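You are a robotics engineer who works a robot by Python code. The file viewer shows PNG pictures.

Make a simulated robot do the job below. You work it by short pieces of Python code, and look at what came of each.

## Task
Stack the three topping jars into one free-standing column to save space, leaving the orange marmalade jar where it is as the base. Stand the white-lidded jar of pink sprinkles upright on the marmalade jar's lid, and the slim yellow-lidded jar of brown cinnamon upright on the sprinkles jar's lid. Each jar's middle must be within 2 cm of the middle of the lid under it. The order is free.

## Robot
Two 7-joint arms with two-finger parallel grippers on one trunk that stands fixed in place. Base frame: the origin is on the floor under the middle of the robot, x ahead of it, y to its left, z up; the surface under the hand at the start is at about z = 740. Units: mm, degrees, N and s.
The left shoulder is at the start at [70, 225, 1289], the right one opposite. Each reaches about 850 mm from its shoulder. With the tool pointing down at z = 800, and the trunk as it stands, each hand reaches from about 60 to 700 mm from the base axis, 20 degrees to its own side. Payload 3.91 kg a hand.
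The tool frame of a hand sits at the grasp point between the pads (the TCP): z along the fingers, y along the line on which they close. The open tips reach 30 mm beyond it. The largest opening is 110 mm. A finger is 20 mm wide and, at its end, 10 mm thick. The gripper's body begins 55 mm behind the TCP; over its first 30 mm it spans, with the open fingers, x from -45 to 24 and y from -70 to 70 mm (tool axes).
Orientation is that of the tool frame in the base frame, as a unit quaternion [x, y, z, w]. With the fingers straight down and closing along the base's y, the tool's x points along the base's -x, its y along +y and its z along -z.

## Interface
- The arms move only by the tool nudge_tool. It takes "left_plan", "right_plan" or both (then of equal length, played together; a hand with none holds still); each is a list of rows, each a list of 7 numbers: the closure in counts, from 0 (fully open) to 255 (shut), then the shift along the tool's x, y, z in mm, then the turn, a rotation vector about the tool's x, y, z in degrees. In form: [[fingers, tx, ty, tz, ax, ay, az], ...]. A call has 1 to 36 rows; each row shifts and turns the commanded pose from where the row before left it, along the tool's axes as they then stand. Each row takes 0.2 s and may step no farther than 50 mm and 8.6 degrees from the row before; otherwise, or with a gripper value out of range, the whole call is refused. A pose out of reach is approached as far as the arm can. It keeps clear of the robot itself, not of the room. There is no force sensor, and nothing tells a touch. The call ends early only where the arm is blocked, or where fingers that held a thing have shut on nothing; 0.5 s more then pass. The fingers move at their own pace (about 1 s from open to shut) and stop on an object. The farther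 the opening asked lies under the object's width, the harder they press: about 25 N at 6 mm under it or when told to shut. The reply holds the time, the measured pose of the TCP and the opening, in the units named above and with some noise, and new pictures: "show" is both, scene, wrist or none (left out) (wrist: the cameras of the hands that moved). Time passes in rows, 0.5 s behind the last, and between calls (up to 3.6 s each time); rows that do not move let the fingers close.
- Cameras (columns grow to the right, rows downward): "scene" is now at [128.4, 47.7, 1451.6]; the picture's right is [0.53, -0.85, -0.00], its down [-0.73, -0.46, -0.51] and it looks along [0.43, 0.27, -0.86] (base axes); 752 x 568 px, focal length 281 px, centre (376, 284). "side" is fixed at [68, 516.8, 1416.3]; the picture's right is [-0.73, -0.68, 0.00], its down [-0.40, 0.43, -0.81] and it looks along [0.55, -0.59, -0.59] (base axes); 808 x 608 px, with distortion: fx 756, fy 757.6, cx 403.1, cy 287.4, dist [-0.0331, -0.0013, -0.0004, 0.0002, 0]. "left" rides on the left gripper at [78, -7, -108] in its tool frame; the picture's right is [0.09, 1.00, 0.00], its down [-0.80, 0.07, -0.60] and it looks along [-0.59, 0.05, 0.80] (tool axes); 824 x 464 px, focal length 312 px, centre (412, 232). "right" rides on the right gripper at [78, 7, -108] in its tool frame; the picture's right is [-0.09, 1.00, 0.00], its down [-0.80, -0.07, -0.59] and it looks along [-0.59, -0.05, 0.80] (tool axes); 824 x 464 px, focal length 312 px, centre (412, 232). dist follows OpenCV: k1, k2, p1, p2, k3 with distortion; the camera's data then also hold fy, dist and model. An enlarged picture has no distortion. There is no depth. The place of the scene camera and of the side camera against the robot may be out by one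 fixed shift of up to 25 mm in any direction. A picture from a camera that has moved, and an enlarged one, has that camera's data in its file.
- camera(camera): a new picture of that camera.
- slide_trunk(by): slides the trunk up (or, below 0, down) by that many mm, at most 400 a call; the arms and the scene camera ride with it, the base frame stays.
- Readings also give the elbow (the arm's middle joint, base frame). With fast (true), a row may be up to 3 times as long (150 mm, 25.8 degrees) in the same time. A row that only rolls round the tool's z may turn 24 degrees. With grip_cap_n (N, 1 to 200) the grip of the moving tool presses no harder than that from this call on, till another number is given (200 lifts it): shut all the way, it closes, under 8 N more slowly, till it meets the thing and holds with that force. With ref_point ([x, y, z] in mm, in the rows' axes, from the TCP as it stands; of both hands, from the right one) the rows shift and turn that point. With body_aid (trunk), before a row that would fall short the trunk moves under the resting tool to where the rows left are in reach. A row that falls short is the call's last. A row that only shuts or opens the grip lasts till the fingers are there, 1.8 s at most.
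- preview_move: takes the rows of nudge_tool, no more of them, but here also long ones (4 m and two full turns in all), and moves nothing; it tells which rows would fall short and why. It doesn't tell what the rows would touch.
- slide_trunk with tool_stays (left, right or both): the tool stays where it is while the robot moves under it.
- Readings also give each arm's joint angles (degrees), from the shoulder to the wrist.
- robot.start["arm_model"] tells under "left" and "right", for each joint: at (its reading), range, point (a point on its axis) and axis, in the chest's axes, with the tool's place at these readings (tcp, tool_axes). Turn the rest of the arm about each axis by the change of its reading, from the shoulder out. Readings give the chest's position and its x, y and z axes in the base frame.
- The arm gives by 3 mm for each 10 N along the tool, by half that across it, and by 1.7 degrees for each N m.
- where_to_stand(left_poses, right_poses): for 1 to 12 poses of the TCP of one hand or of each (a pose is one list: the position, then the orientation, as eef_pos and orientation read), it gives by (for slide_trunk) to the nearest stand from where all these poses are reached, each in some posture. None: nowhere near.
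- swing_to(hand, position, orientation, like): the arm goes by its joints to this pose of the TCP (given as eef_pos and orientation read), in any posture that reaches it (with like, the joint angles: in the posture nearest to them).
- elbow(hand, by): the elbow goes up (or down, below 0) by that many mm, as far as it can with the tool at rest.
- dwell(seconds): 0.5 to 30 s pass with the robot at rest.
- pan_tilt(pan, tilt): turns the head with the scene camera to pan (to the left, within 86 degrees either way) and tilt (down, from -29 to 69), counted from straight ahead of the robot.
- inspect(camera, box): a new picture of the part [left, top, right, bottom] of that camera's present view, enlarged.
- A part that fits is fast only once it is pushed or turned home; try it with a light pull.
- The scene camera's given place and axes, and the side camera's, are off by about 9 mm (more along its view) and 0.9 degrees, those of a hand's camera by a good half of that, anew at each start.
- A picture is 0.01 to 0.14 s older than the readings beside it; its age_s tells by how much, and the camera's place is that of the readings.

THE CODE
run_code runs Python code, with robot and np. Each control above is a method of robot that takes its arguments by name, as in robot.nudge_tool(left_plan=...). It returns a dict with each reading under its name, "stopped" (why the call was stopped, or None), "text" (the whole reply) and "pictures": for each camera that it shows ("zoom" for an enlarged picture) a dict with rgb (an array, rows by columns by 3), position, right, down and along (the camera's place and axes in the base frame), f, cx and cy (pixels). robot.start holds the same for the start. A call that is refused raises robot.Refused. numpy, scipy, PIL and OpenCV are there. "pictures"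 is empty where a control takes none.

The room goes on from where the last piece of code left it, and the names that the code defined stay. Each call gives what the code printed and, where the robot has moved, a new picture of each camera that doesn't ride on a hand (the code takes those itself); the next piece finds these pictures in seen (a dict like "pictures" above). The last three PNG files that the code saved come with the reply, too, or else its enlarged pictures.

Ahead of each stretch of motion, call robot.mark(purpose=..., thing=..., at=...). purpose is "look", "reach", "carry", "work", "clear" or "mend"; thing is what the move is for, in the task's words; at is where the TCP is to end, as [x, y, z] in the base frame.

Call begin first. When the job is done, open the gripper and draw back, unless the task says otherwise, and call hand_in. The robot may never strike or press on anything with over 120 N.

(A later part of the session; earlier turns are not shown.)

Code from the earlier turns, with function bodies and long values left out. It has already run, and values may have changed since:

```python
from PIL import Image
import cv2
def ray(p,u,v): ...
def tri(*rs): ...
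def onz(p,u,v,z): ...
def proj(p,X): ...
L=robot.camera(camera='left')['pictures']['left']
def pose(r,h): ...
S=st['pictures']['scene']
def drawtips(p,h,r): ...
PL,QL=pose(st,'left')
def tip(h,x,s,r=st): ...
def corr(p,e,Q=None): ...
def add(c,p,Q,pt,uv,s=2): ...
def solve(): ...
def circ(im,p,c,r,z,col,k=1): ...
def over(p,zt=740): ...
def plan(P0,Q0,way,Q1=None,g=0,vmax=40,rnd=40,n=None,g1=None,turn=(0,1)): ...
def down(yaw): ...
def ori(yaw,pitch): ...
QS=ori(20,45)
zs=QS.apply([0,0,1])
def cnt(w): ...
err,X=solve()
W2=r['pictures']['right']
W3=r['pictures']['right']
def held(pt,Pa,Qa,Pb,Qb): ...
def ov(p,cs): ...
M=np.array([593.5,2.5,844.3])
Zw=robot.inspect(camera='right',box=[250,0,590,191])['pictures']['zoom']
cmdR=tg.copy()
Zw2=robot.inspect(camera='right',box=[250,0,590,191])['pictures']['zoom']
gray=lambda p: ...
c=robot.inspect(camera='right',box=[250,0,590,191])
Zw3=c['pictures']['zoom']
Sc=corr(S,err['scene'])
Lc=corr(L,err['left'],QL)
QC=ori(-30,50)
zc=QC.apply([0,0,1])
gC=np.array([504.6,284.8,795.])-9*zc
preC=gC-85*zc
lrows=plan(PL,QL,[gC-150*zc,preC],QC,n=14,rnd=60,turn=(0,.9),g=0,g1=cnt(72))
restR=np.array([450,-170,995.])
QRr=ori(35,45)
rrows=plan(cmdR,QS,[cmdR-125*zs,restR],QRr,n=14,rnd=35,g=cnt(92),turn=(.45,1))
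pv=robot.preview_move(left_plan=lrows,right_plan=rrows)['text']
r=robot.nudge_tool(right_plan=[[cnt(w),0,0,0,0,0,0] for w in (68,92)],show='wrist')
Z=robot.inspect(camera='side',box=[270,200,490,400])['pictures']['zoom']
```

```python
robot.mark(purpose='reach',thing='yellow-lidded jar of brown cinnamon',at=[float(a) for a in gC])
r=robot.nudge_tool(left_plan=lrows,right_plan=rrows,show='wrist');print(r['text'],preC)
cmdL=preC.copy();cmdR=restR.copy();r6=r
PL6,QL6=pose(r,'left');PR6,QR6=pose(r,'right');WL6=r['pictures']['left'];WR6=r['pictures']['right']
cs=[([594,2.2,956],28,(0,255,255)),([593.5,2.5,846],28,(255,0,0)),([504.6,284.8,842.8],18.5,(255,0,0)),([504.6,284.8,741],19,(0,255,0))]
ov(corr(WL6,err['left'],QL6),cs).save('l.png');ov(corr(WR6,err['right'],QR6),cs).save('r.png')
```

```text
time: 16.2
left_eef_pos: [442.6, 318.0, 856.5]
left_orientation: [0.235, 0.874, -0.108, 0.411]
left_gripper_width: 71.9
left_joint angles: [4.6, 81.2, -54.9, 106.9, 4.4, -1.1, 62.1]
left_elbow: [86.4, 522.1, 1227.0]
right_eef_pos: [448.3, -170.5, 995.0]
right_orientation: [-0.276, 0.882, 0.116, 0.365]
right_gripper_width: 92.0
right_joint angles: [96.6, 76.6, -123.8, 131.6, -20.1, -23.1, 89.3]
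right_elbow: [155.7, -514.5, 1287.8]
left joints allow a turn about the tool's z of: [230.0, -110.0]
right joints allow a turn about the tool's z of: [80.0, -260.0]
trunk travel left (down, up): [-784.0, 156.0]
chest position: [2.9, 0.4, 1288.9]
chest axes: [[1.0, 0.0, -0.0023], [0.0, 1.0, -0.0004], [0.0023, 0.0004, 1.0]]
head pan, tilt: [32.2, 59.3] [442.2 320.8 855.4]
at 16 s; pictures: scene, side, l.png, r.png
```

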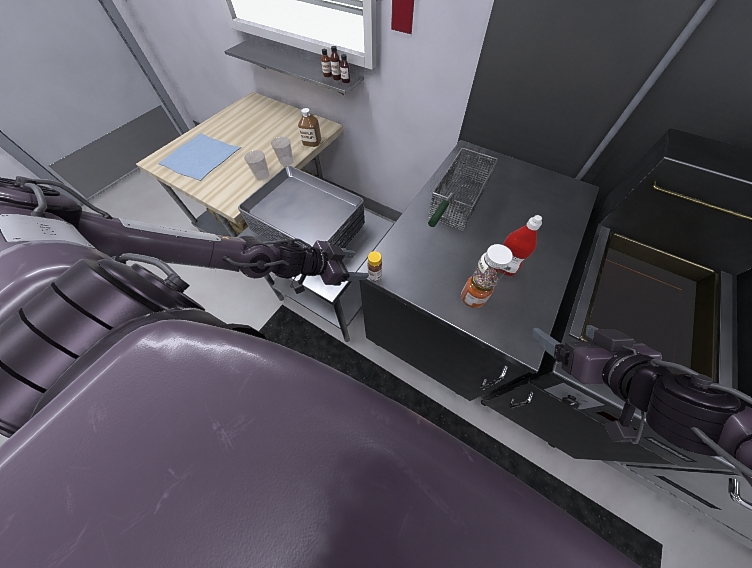

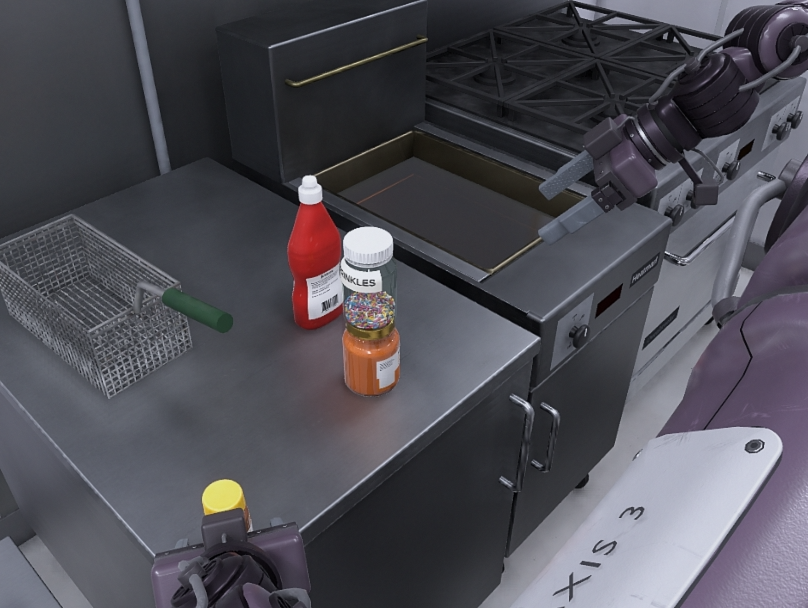

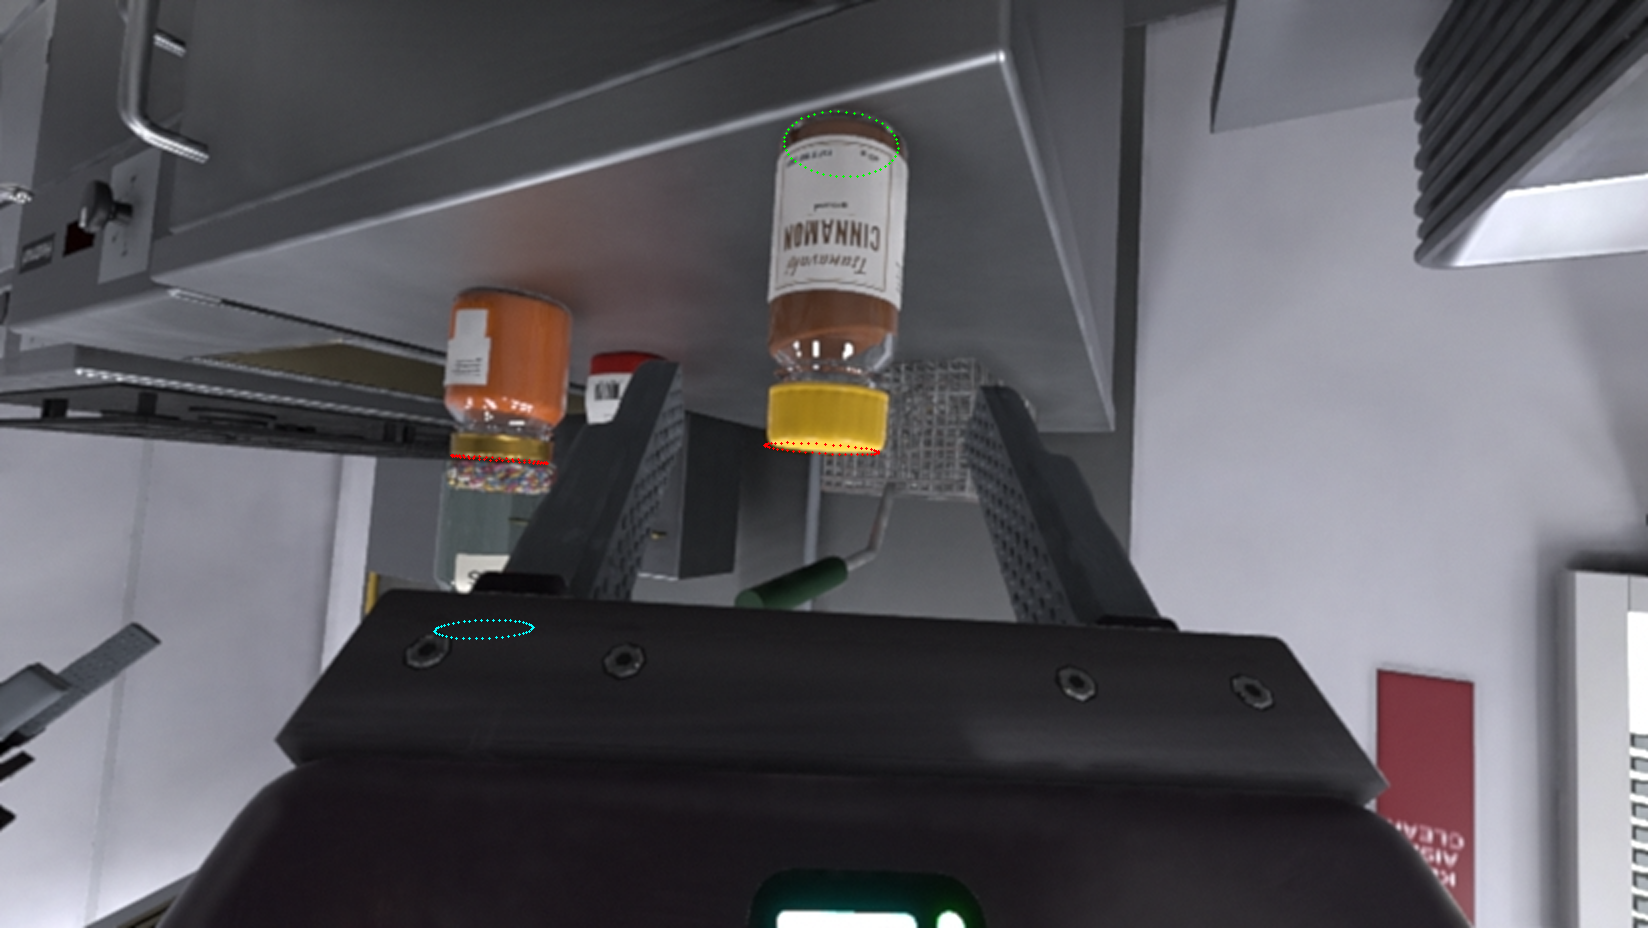

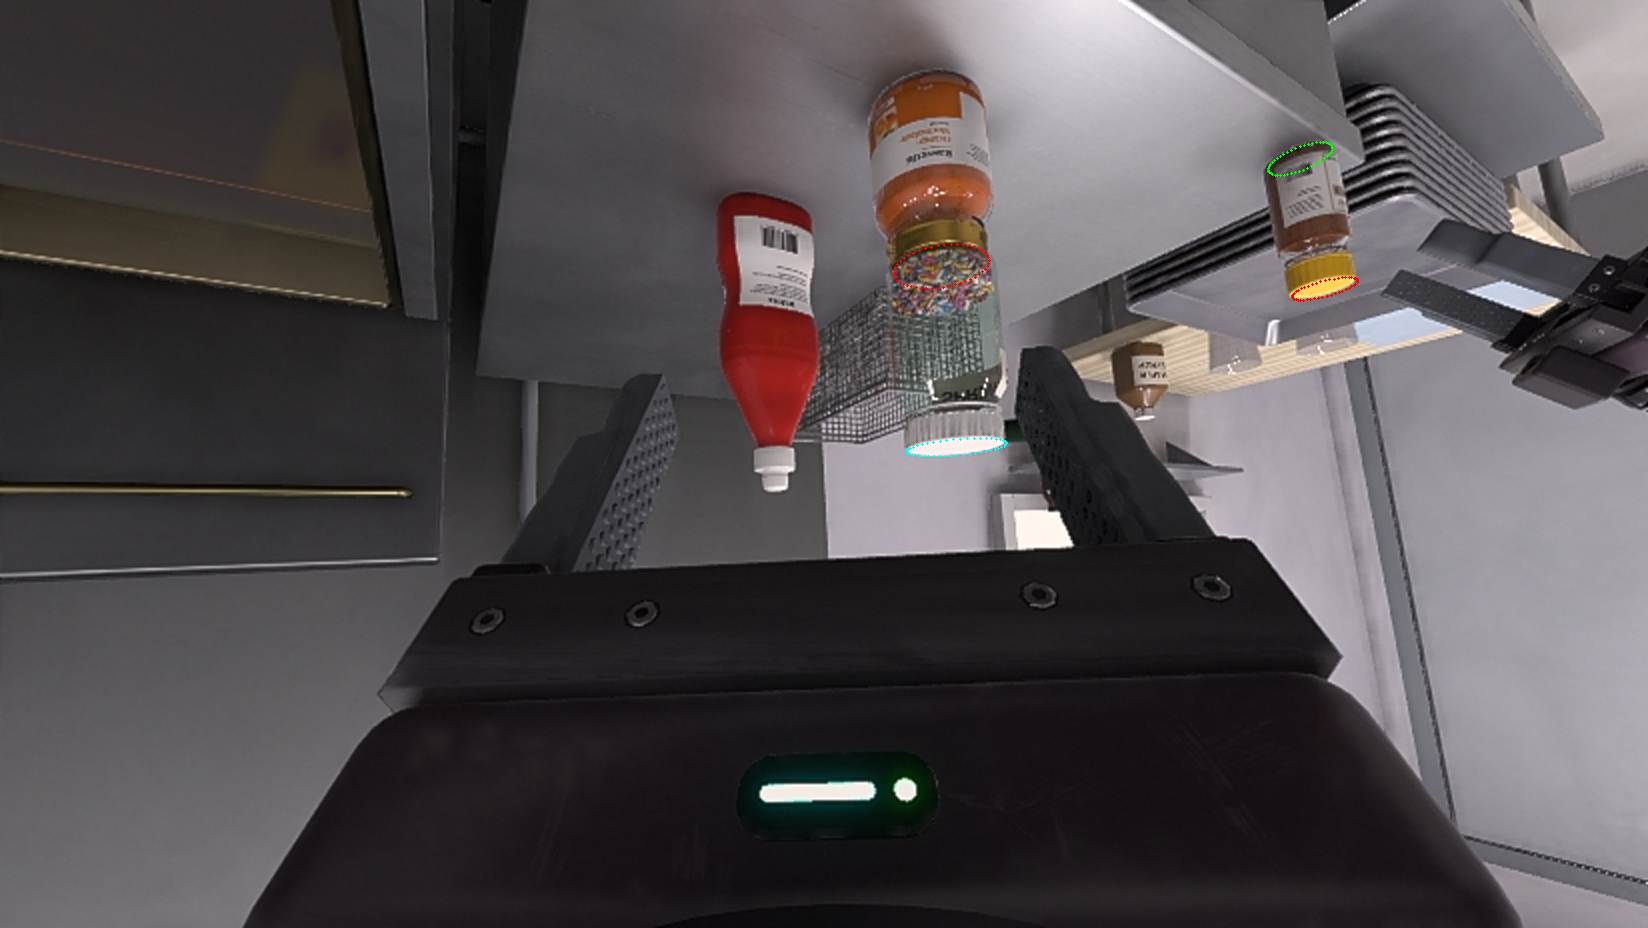

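```python
print(np.degrees((QL6*QC.inv()).as_rotvec()))
gC2=gC+[0.3,1.2,0]
rows=plan(cmdL,QC,[gC2],g=cnt(72),vmax=24)
dC=np.array([594-504.7,2.2-285,0]);pC=gC2+dC+[0,0,215]
chk=rows+plan(gC2,QC,[gC2+[0,0,100],gC2+dC*.35+[0,0,250],pC+[0,0,35],pC],n=18,rnd=60)+plan(pC,QC,[pC-130*zc],n=5)
pv=robot.preview_move(left_plan=chk)['text'];print(pv);assert 'every row' in pv
robot.mark(purpose='reach',thing='yellow-lidded jar of brown cinnamon',at=[float(a) for a in gC2])
r=robot.nudge_tool(left_plan=rows+[[255,0,0,0,0,0,0]],show='wrist',grip_cap_n=18);print(r['text'],gC2)
cmdL=gC2.copy();PL7,QL7=pose(r,'left');WL7=r['pictures']['left']
print(np.degrees((QL7*QC.inv()).as_rotvec()),WL7['position'])
ov(corr(WL7,err['left'],QL7),cs).save('l.png')
Zr=robot.inspect(camera='right',box=[560,55,760,168])['pictures']['zoom'];ov(corr(Zr,err['right'],QR6),cs).save('r.png')
```

```text
[ 0.1 -0.4  0. ]
every row is in reach
time: 19.0
left_eef_pos: [497.9, 287.9, 802.7]
left_orientation: [0.235, 0.875, -0.109, 0.408]
left_gripper_width: 41.9
left_joint angles: [12.5, 63.2, -54.7, 91.5, -4.6, -1.9, 55.2]
left_elbow: [113.4, 487.9, 1144.3]
right_eef_pos: [448.3, -170.6, 995.0]
right_orientation: [-0.276, 0.882, 0.116, 0.365]
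right_gripper_width: 92.0
right_joint angles: [96.6, 76.6, -123.8, 131.6, -20.1, -23.2, 89.3]
right_elbow: [152.3, -512.3, 1288.3]
left joints allow a turn about the tool's z of: [240.0, -190.0]
trunk travel left (down, up): [-784.0, 156.0]
chest position: [3.2, 0.2, 1288.9]
chest axes: [[1.0, 0.0, -0.0025], [0.0, 1.0, -0.0003], [0.0025, 0.0003, 1.0]]
head pan, tilt: [32.2, 59.3] [498.9 289.4 800.8]
[ 0.1 -0.  -0. ] [380.2 349.3 811.7]
at 19 s; pictures: scene, side, l.png, r.png
```

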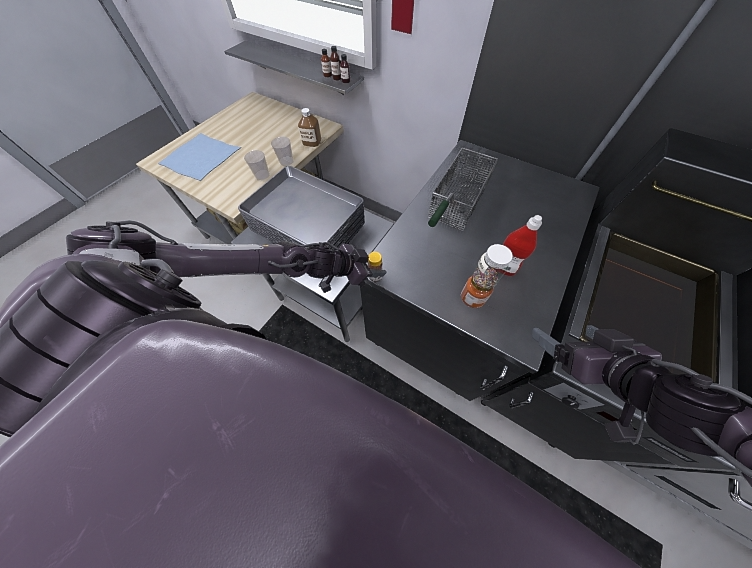

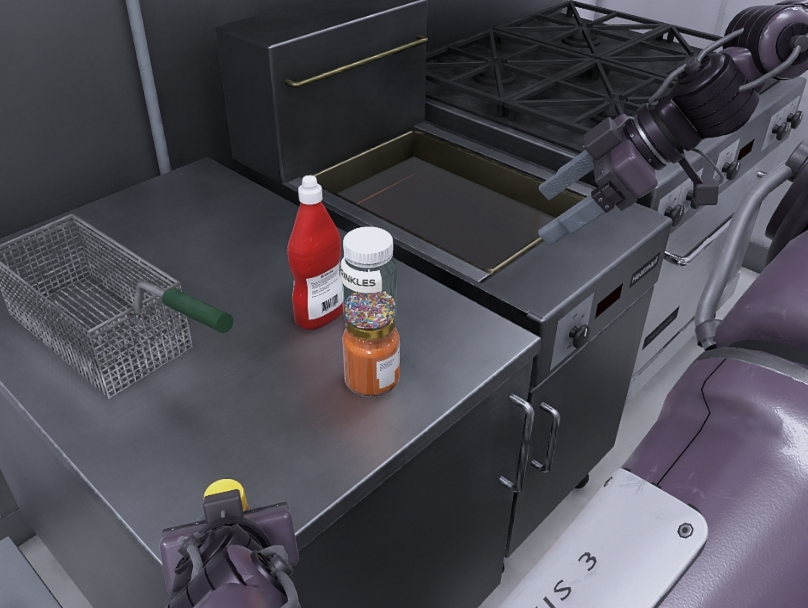

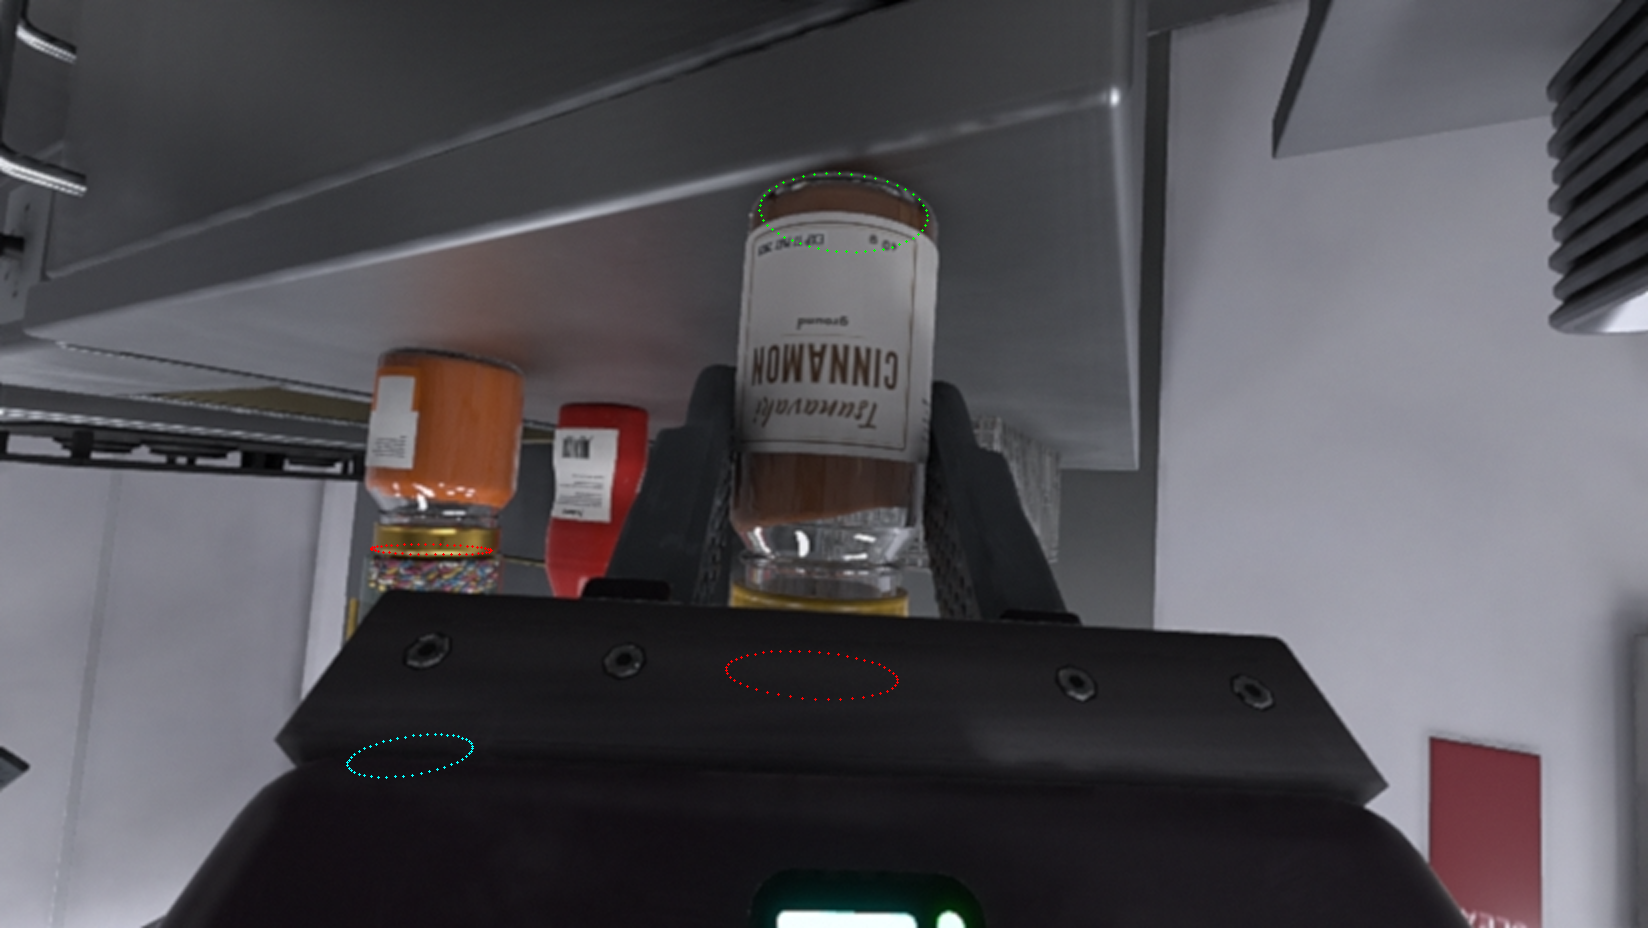

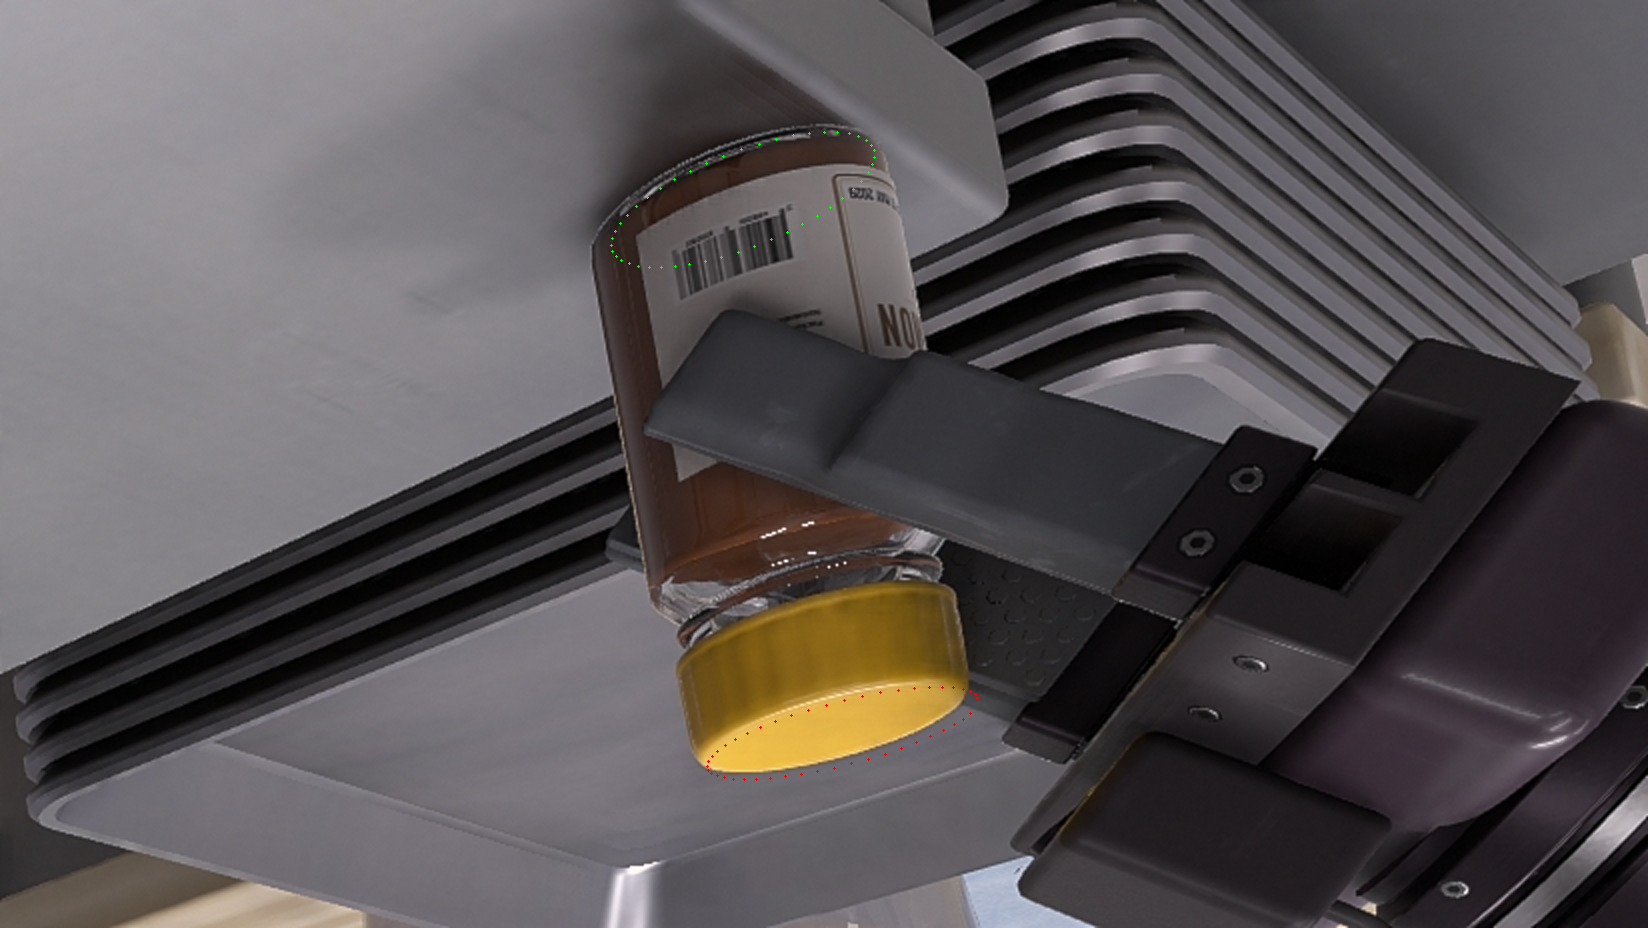

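```python
hov=pC+[0,0,12]
rows=plan(cmdL,QC,[gC2+[0,0,100],gC2+dC*.35+[0,0,250],pC+[0,0,38],hov],g=255,vmax=38,rnd=60)
pv=robot.preview_move(left_plan=rows)['text'];print(len(rows),pv);assert 'every row' in pv
robot.mark(purpose='carry',thing='yellow-lidded jar of brown cinnamon',at=[float(a) for a in pC])
r=robot.nudge_tool(left_plan=rows,show='wrist');print(r['text'],hov)
cmdL=hov.copy();PL8,QL8=pose(r,'left');WL8=r['pictures']['left']
bot=held([504.8,285,741],PL7,QL7,PL8,QL8);top=held([504.8,285,842.5],PL7,QL7,PL8,QL8);print(bot,top,WL8['position']-WL7['position'])
cs=[([594,2.2,956],28,(0,255,255)),(top,18.5,(255,0,0)),(bot,19,(0,255,0))]
Zl=robot.inspect(camera='left',box=[250,0,590,191])['pictures']['zoom'];ov(corr(Zl,err['left'],QL8),cs).save('l.png')
Zr=robot.inspect(camera='right',box=[390,180,570,281])['pictures']['zoom'];ov(corr(Zr,err['right'],QR6),cs).save('r.png')
```

```text
19 every row is in reach
time: 24.0
left_eef_pos: [587.5, 6.2, 1027.8]
left_orientation: [0.236, 0.876, -0.108, 0.407]
left_gripper_width: 41.9
left_joint angles: [47.6, 31.4, -55.5, 102.3, -43.2, -45.6, 81.6]
left_elbow: [274.2, 367.9, 1118.8]
right_eef_pos: [448.6, -171.6, 996.5]
right_orientation: [-0.276, 0.881, 0.116, 0.366]
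right_gripper_width: 92.0
right_joint angles: [96.5, 76.9, -123.9, 131.8, -20.0, -23.2, 89.0]
right_elbow: [155.2, -514.0, 1288.7]
left joints allow a turn about the tool's z of: [310.0, -160.0]
trunk travel left (down, up): [-784.0, 156.0]
chest position: [5.1, -1.2, 1290.0]
chest axes: [[1.0, 0.0, -0.0034], [0.0, 1.0, 0.0008], [0.0034, -0.0008, 1.0]]
head pan, tilt: [32.2, 59.3] [ 588.2    6.6 1027.8]
[594.3   3.5 966.1] [ 594.5    3.2 1067.6] [  89.2 -282.7  227.4]
at 24 s; pictures: scene, side, l.png, r.png
```

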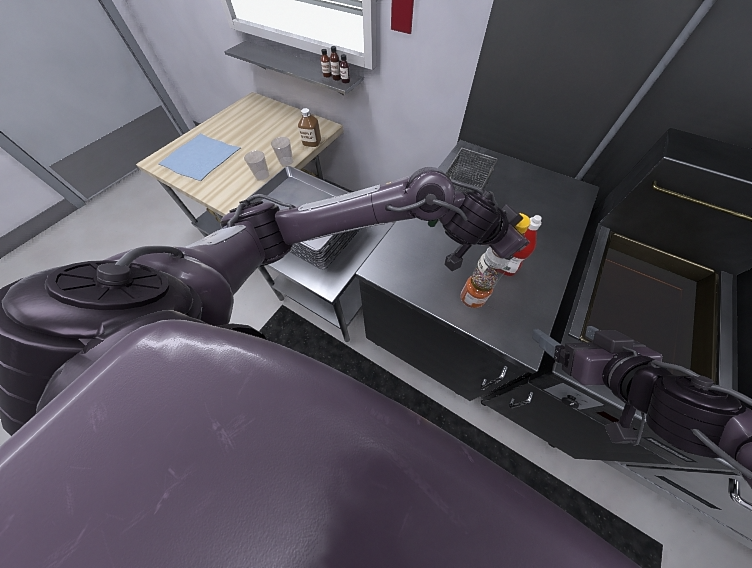

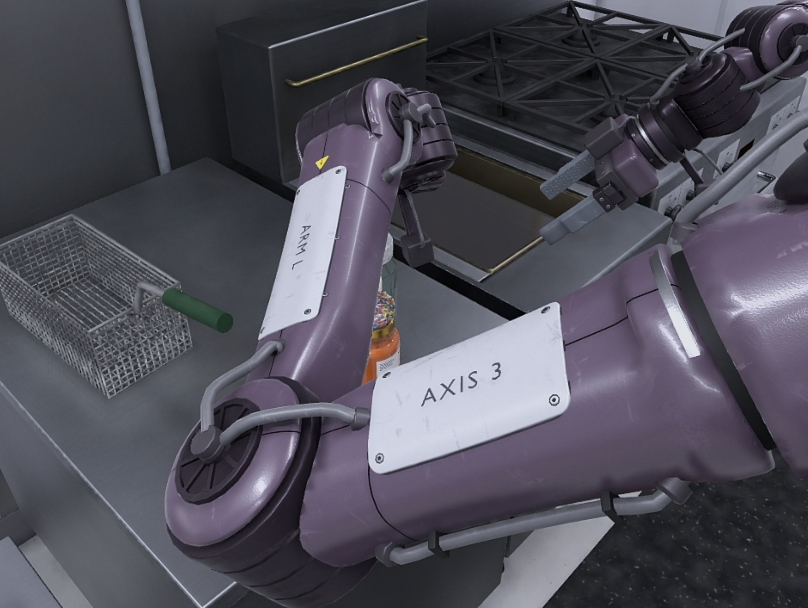

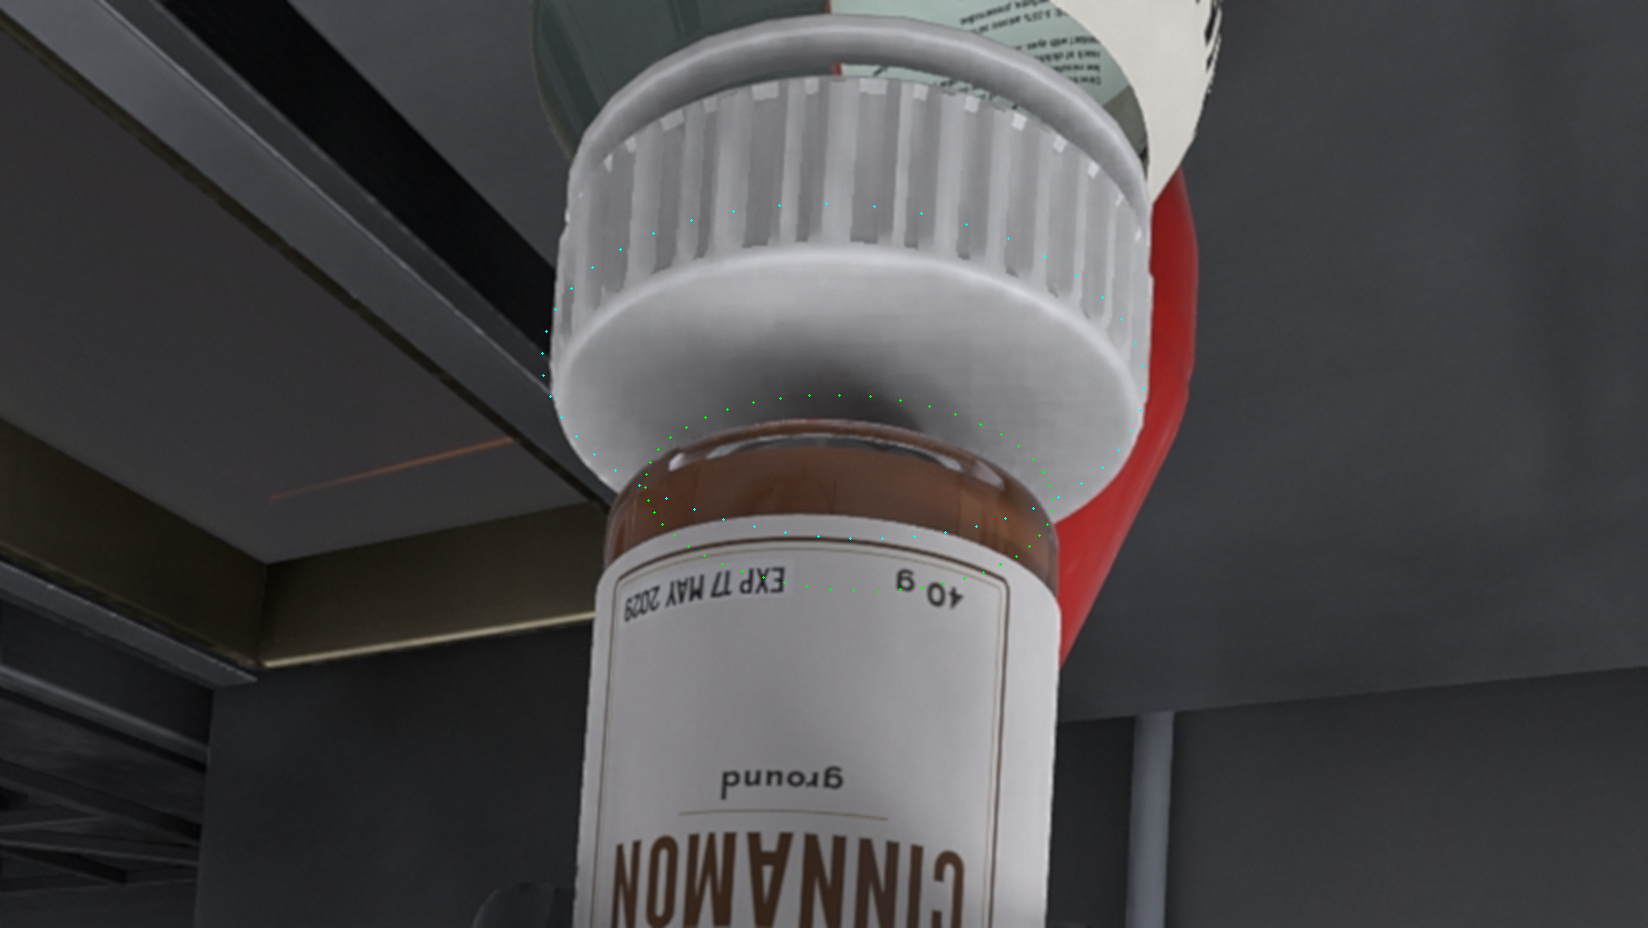

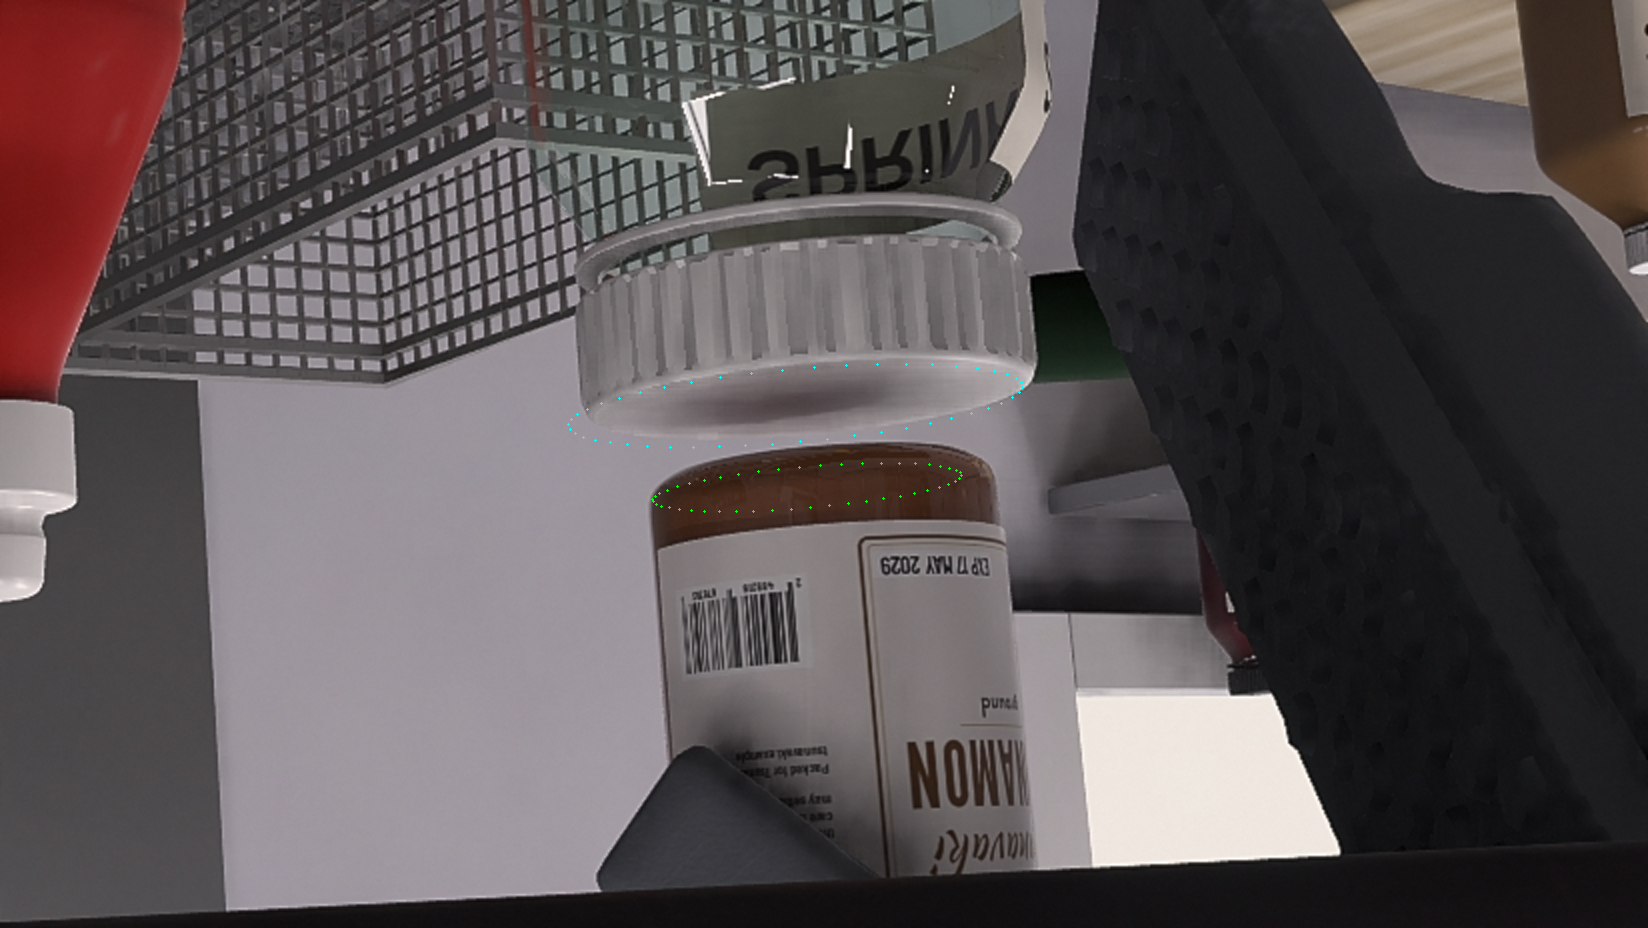

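```python
tg=cmdL+[1.5,0,-10]
robot.mark(purpose='carry',thing='yellow-lidded jar of brown cinnamon',at=[float(a) for a in tg])
r=robot.nudge_tool(left_plan=plan(cmdL,QC,[tg],g=255,n=4),show='wrist');print(r['text'],tg)
cmdL=tg.copy();WL9=r['pictures']['left'];print(WL9['position']-WL8['position'])
Image.fromarray(robot.inspect(camera='left',box=[250,0,590,191])['pictures']['zoom']['rgb']).save('l.png')
Zr=robot.inspect(camera='right',box=[390,180,570,281])['pictures']['zoom'];ov(Zr,[]).save('r.png')
```

```text
time: 25.0
left_eef_pos: [587.7, 6.1, 1019.3]
left_orientation: [0.235, 0.876, -0.109, 0.408]
left_gripper_width: 41.9
left_joint angles: [47.0, 31.6, -56.3, 101.6, -40.8, -45.0, 79.9]
left_elbow: [271.4, 367.7, 1118.2]
right_eef_pos: [448.3, -171.6, 996.7]
right_orientation: [-0.276, 0.881, 0.116, 0.366]
right_gripper_width: 92.0
right_joint angles: [96.5, 76.9, -123.9, 131.8, -20.0, -23.2, 89.0]
right_elbow: [155.2, -514.0, 1288.7]
left joints allow a turn about the tool's z of: [310.0, -160.0]
trunk travel left (down, up): [-784.0, 156.0]
chest position: [4.7, -1.1, 1290.1]
chest axes: [[1.0, 0.0, -0.003], [0.0, 1.0, 0.0007], [0.003, -0.0007, 1.0]]
head pan, tilt: [32.2, 59.3] [ 589.7    6.6 1017.8]
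[ 1.4 -0.3 -8.4]
at 25 s; pictures: scene, side, l.png, r.png
```

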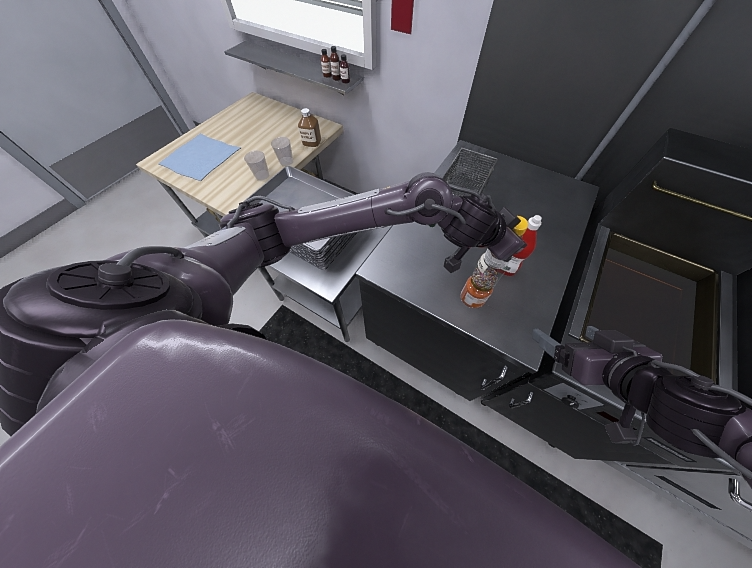

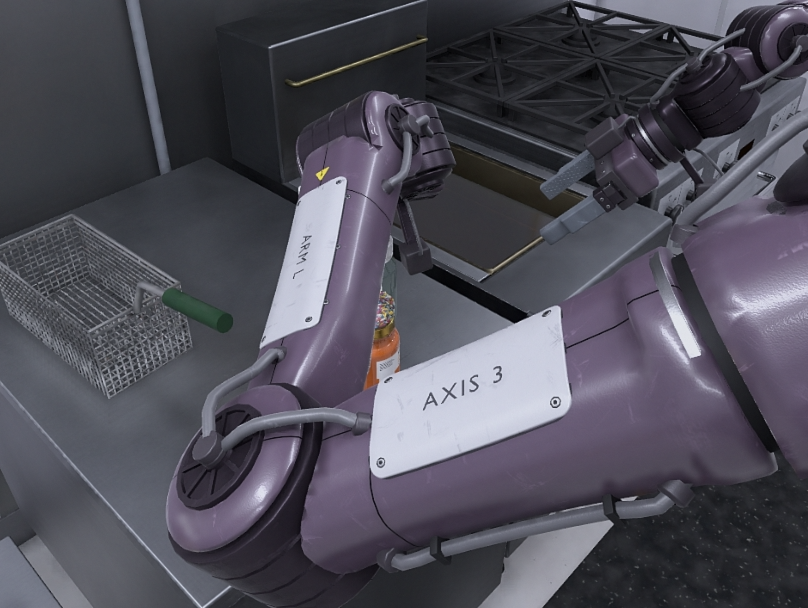

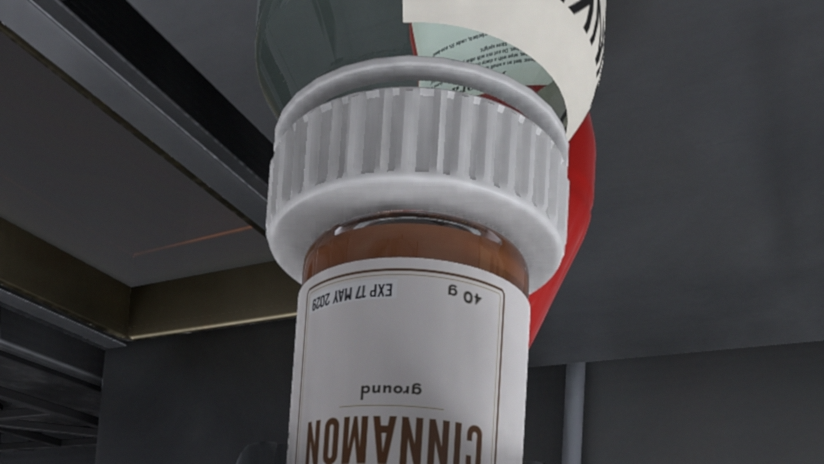

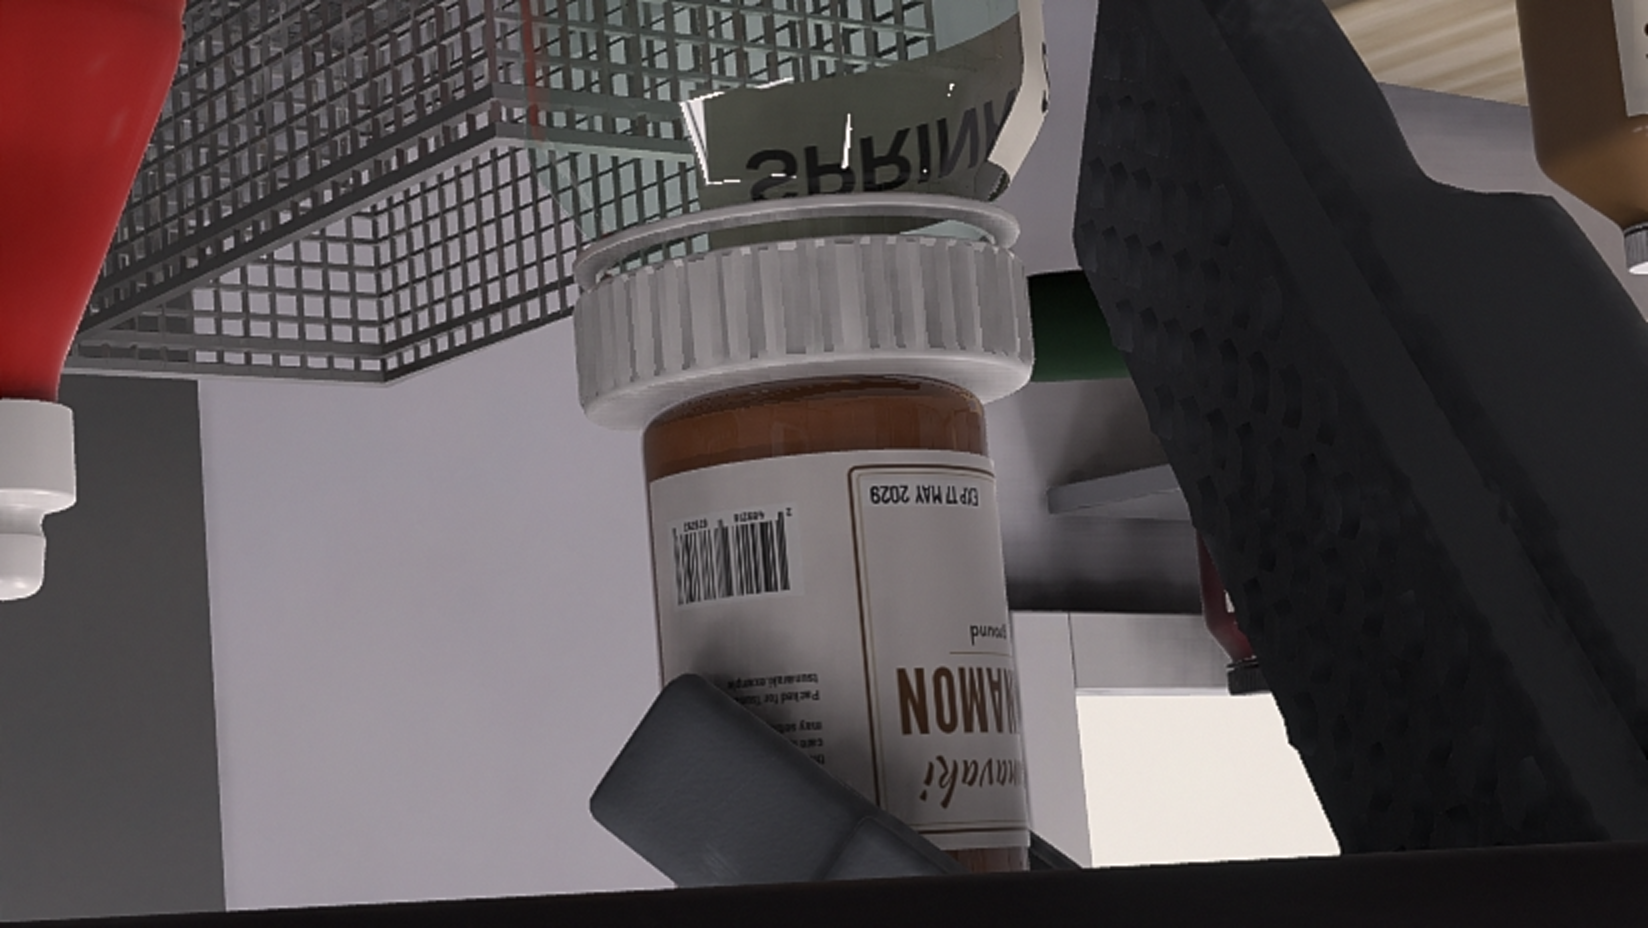

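```python
restL=cmdL-190*zc
rows=[[cnt(w),0,0,0,0,0,0] for w in (46,80)]+plan(cmdL,QC,[restL],g=cnt(80),g1=0,vmax=32)
pv=robot.preview_move(left_plan=rows)['text'];print(len(rows),pv);assert 'every row' in pv
robot.mark(purpose='clear',thing='yellow-lidded jar of brown cinnamon',at=[float(a) for a in restL])
r=robot.nudge_tool(left_plan=rows,show='wrist');print(r['text'],restL)
PLa,QLa=pose(r,'left');PRa,QRa=pose(r,'right')
cs=[([594,2.2,956],28,(0,255,255)),([594,2.2,1057.5],18.5,(255,0,0)),([594,2.2,846],28,(0,255,0))]
ov(corr(r['pictures']['left'],err['left'],QLa),cs).rotate(180).save('l.png')
ov(corr(robot.camera(camera='right')['pictures']['right'],err['right'],QRa),cs).rotate(180).save('r.png')
Image.fromarray(robot.inspect(camera='scene',box=[420,195,580,316])['pictures']['zoom']['rgb']).save('s.png')
```

```text
11 every row is in reach
time: 28.8
left_eef_pos: [461.0, 78.6, 1140.3]
left_orientation: [0.235, 0.876, -0.11, 0.408]
left_gripper_width: 110.0
left_joint angles: [61.6, 51.0, -50.2, 136.0, -75.8, -35.6, 125.9]
left_elbow: [253.6, 448.1, 1207.2]
right_eef_pos: [448.6, -171.3, 996.5]
right_orientation: [-0.276, 0.881, 0.115, 0.365]
right_gripper_width: 92.0
right_joint angles: [96.5, 76.8, -123.9, 131.7, -20.0, -23.1, 89.1]
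right_elbow: [155.2, -514.0, 1288.7]
left joints allow a turn about the tool's z of: [300.0, -50.0]
trunk travel left (down, up): [-784.0, 156.0]
chest position: [3.9, -1.1, 1289.5]
chest axes: [[1.0, 0.0, -0.0029], [0.0, 1.0, 0.0004], [0.0029, -0.0004, 1.0]]
head pan, tilt: [32.2, 59.3] [ 463.7   79.4 1139.9]
at 29 s; pictures: scene, side, l.png, r.png, s.png
```

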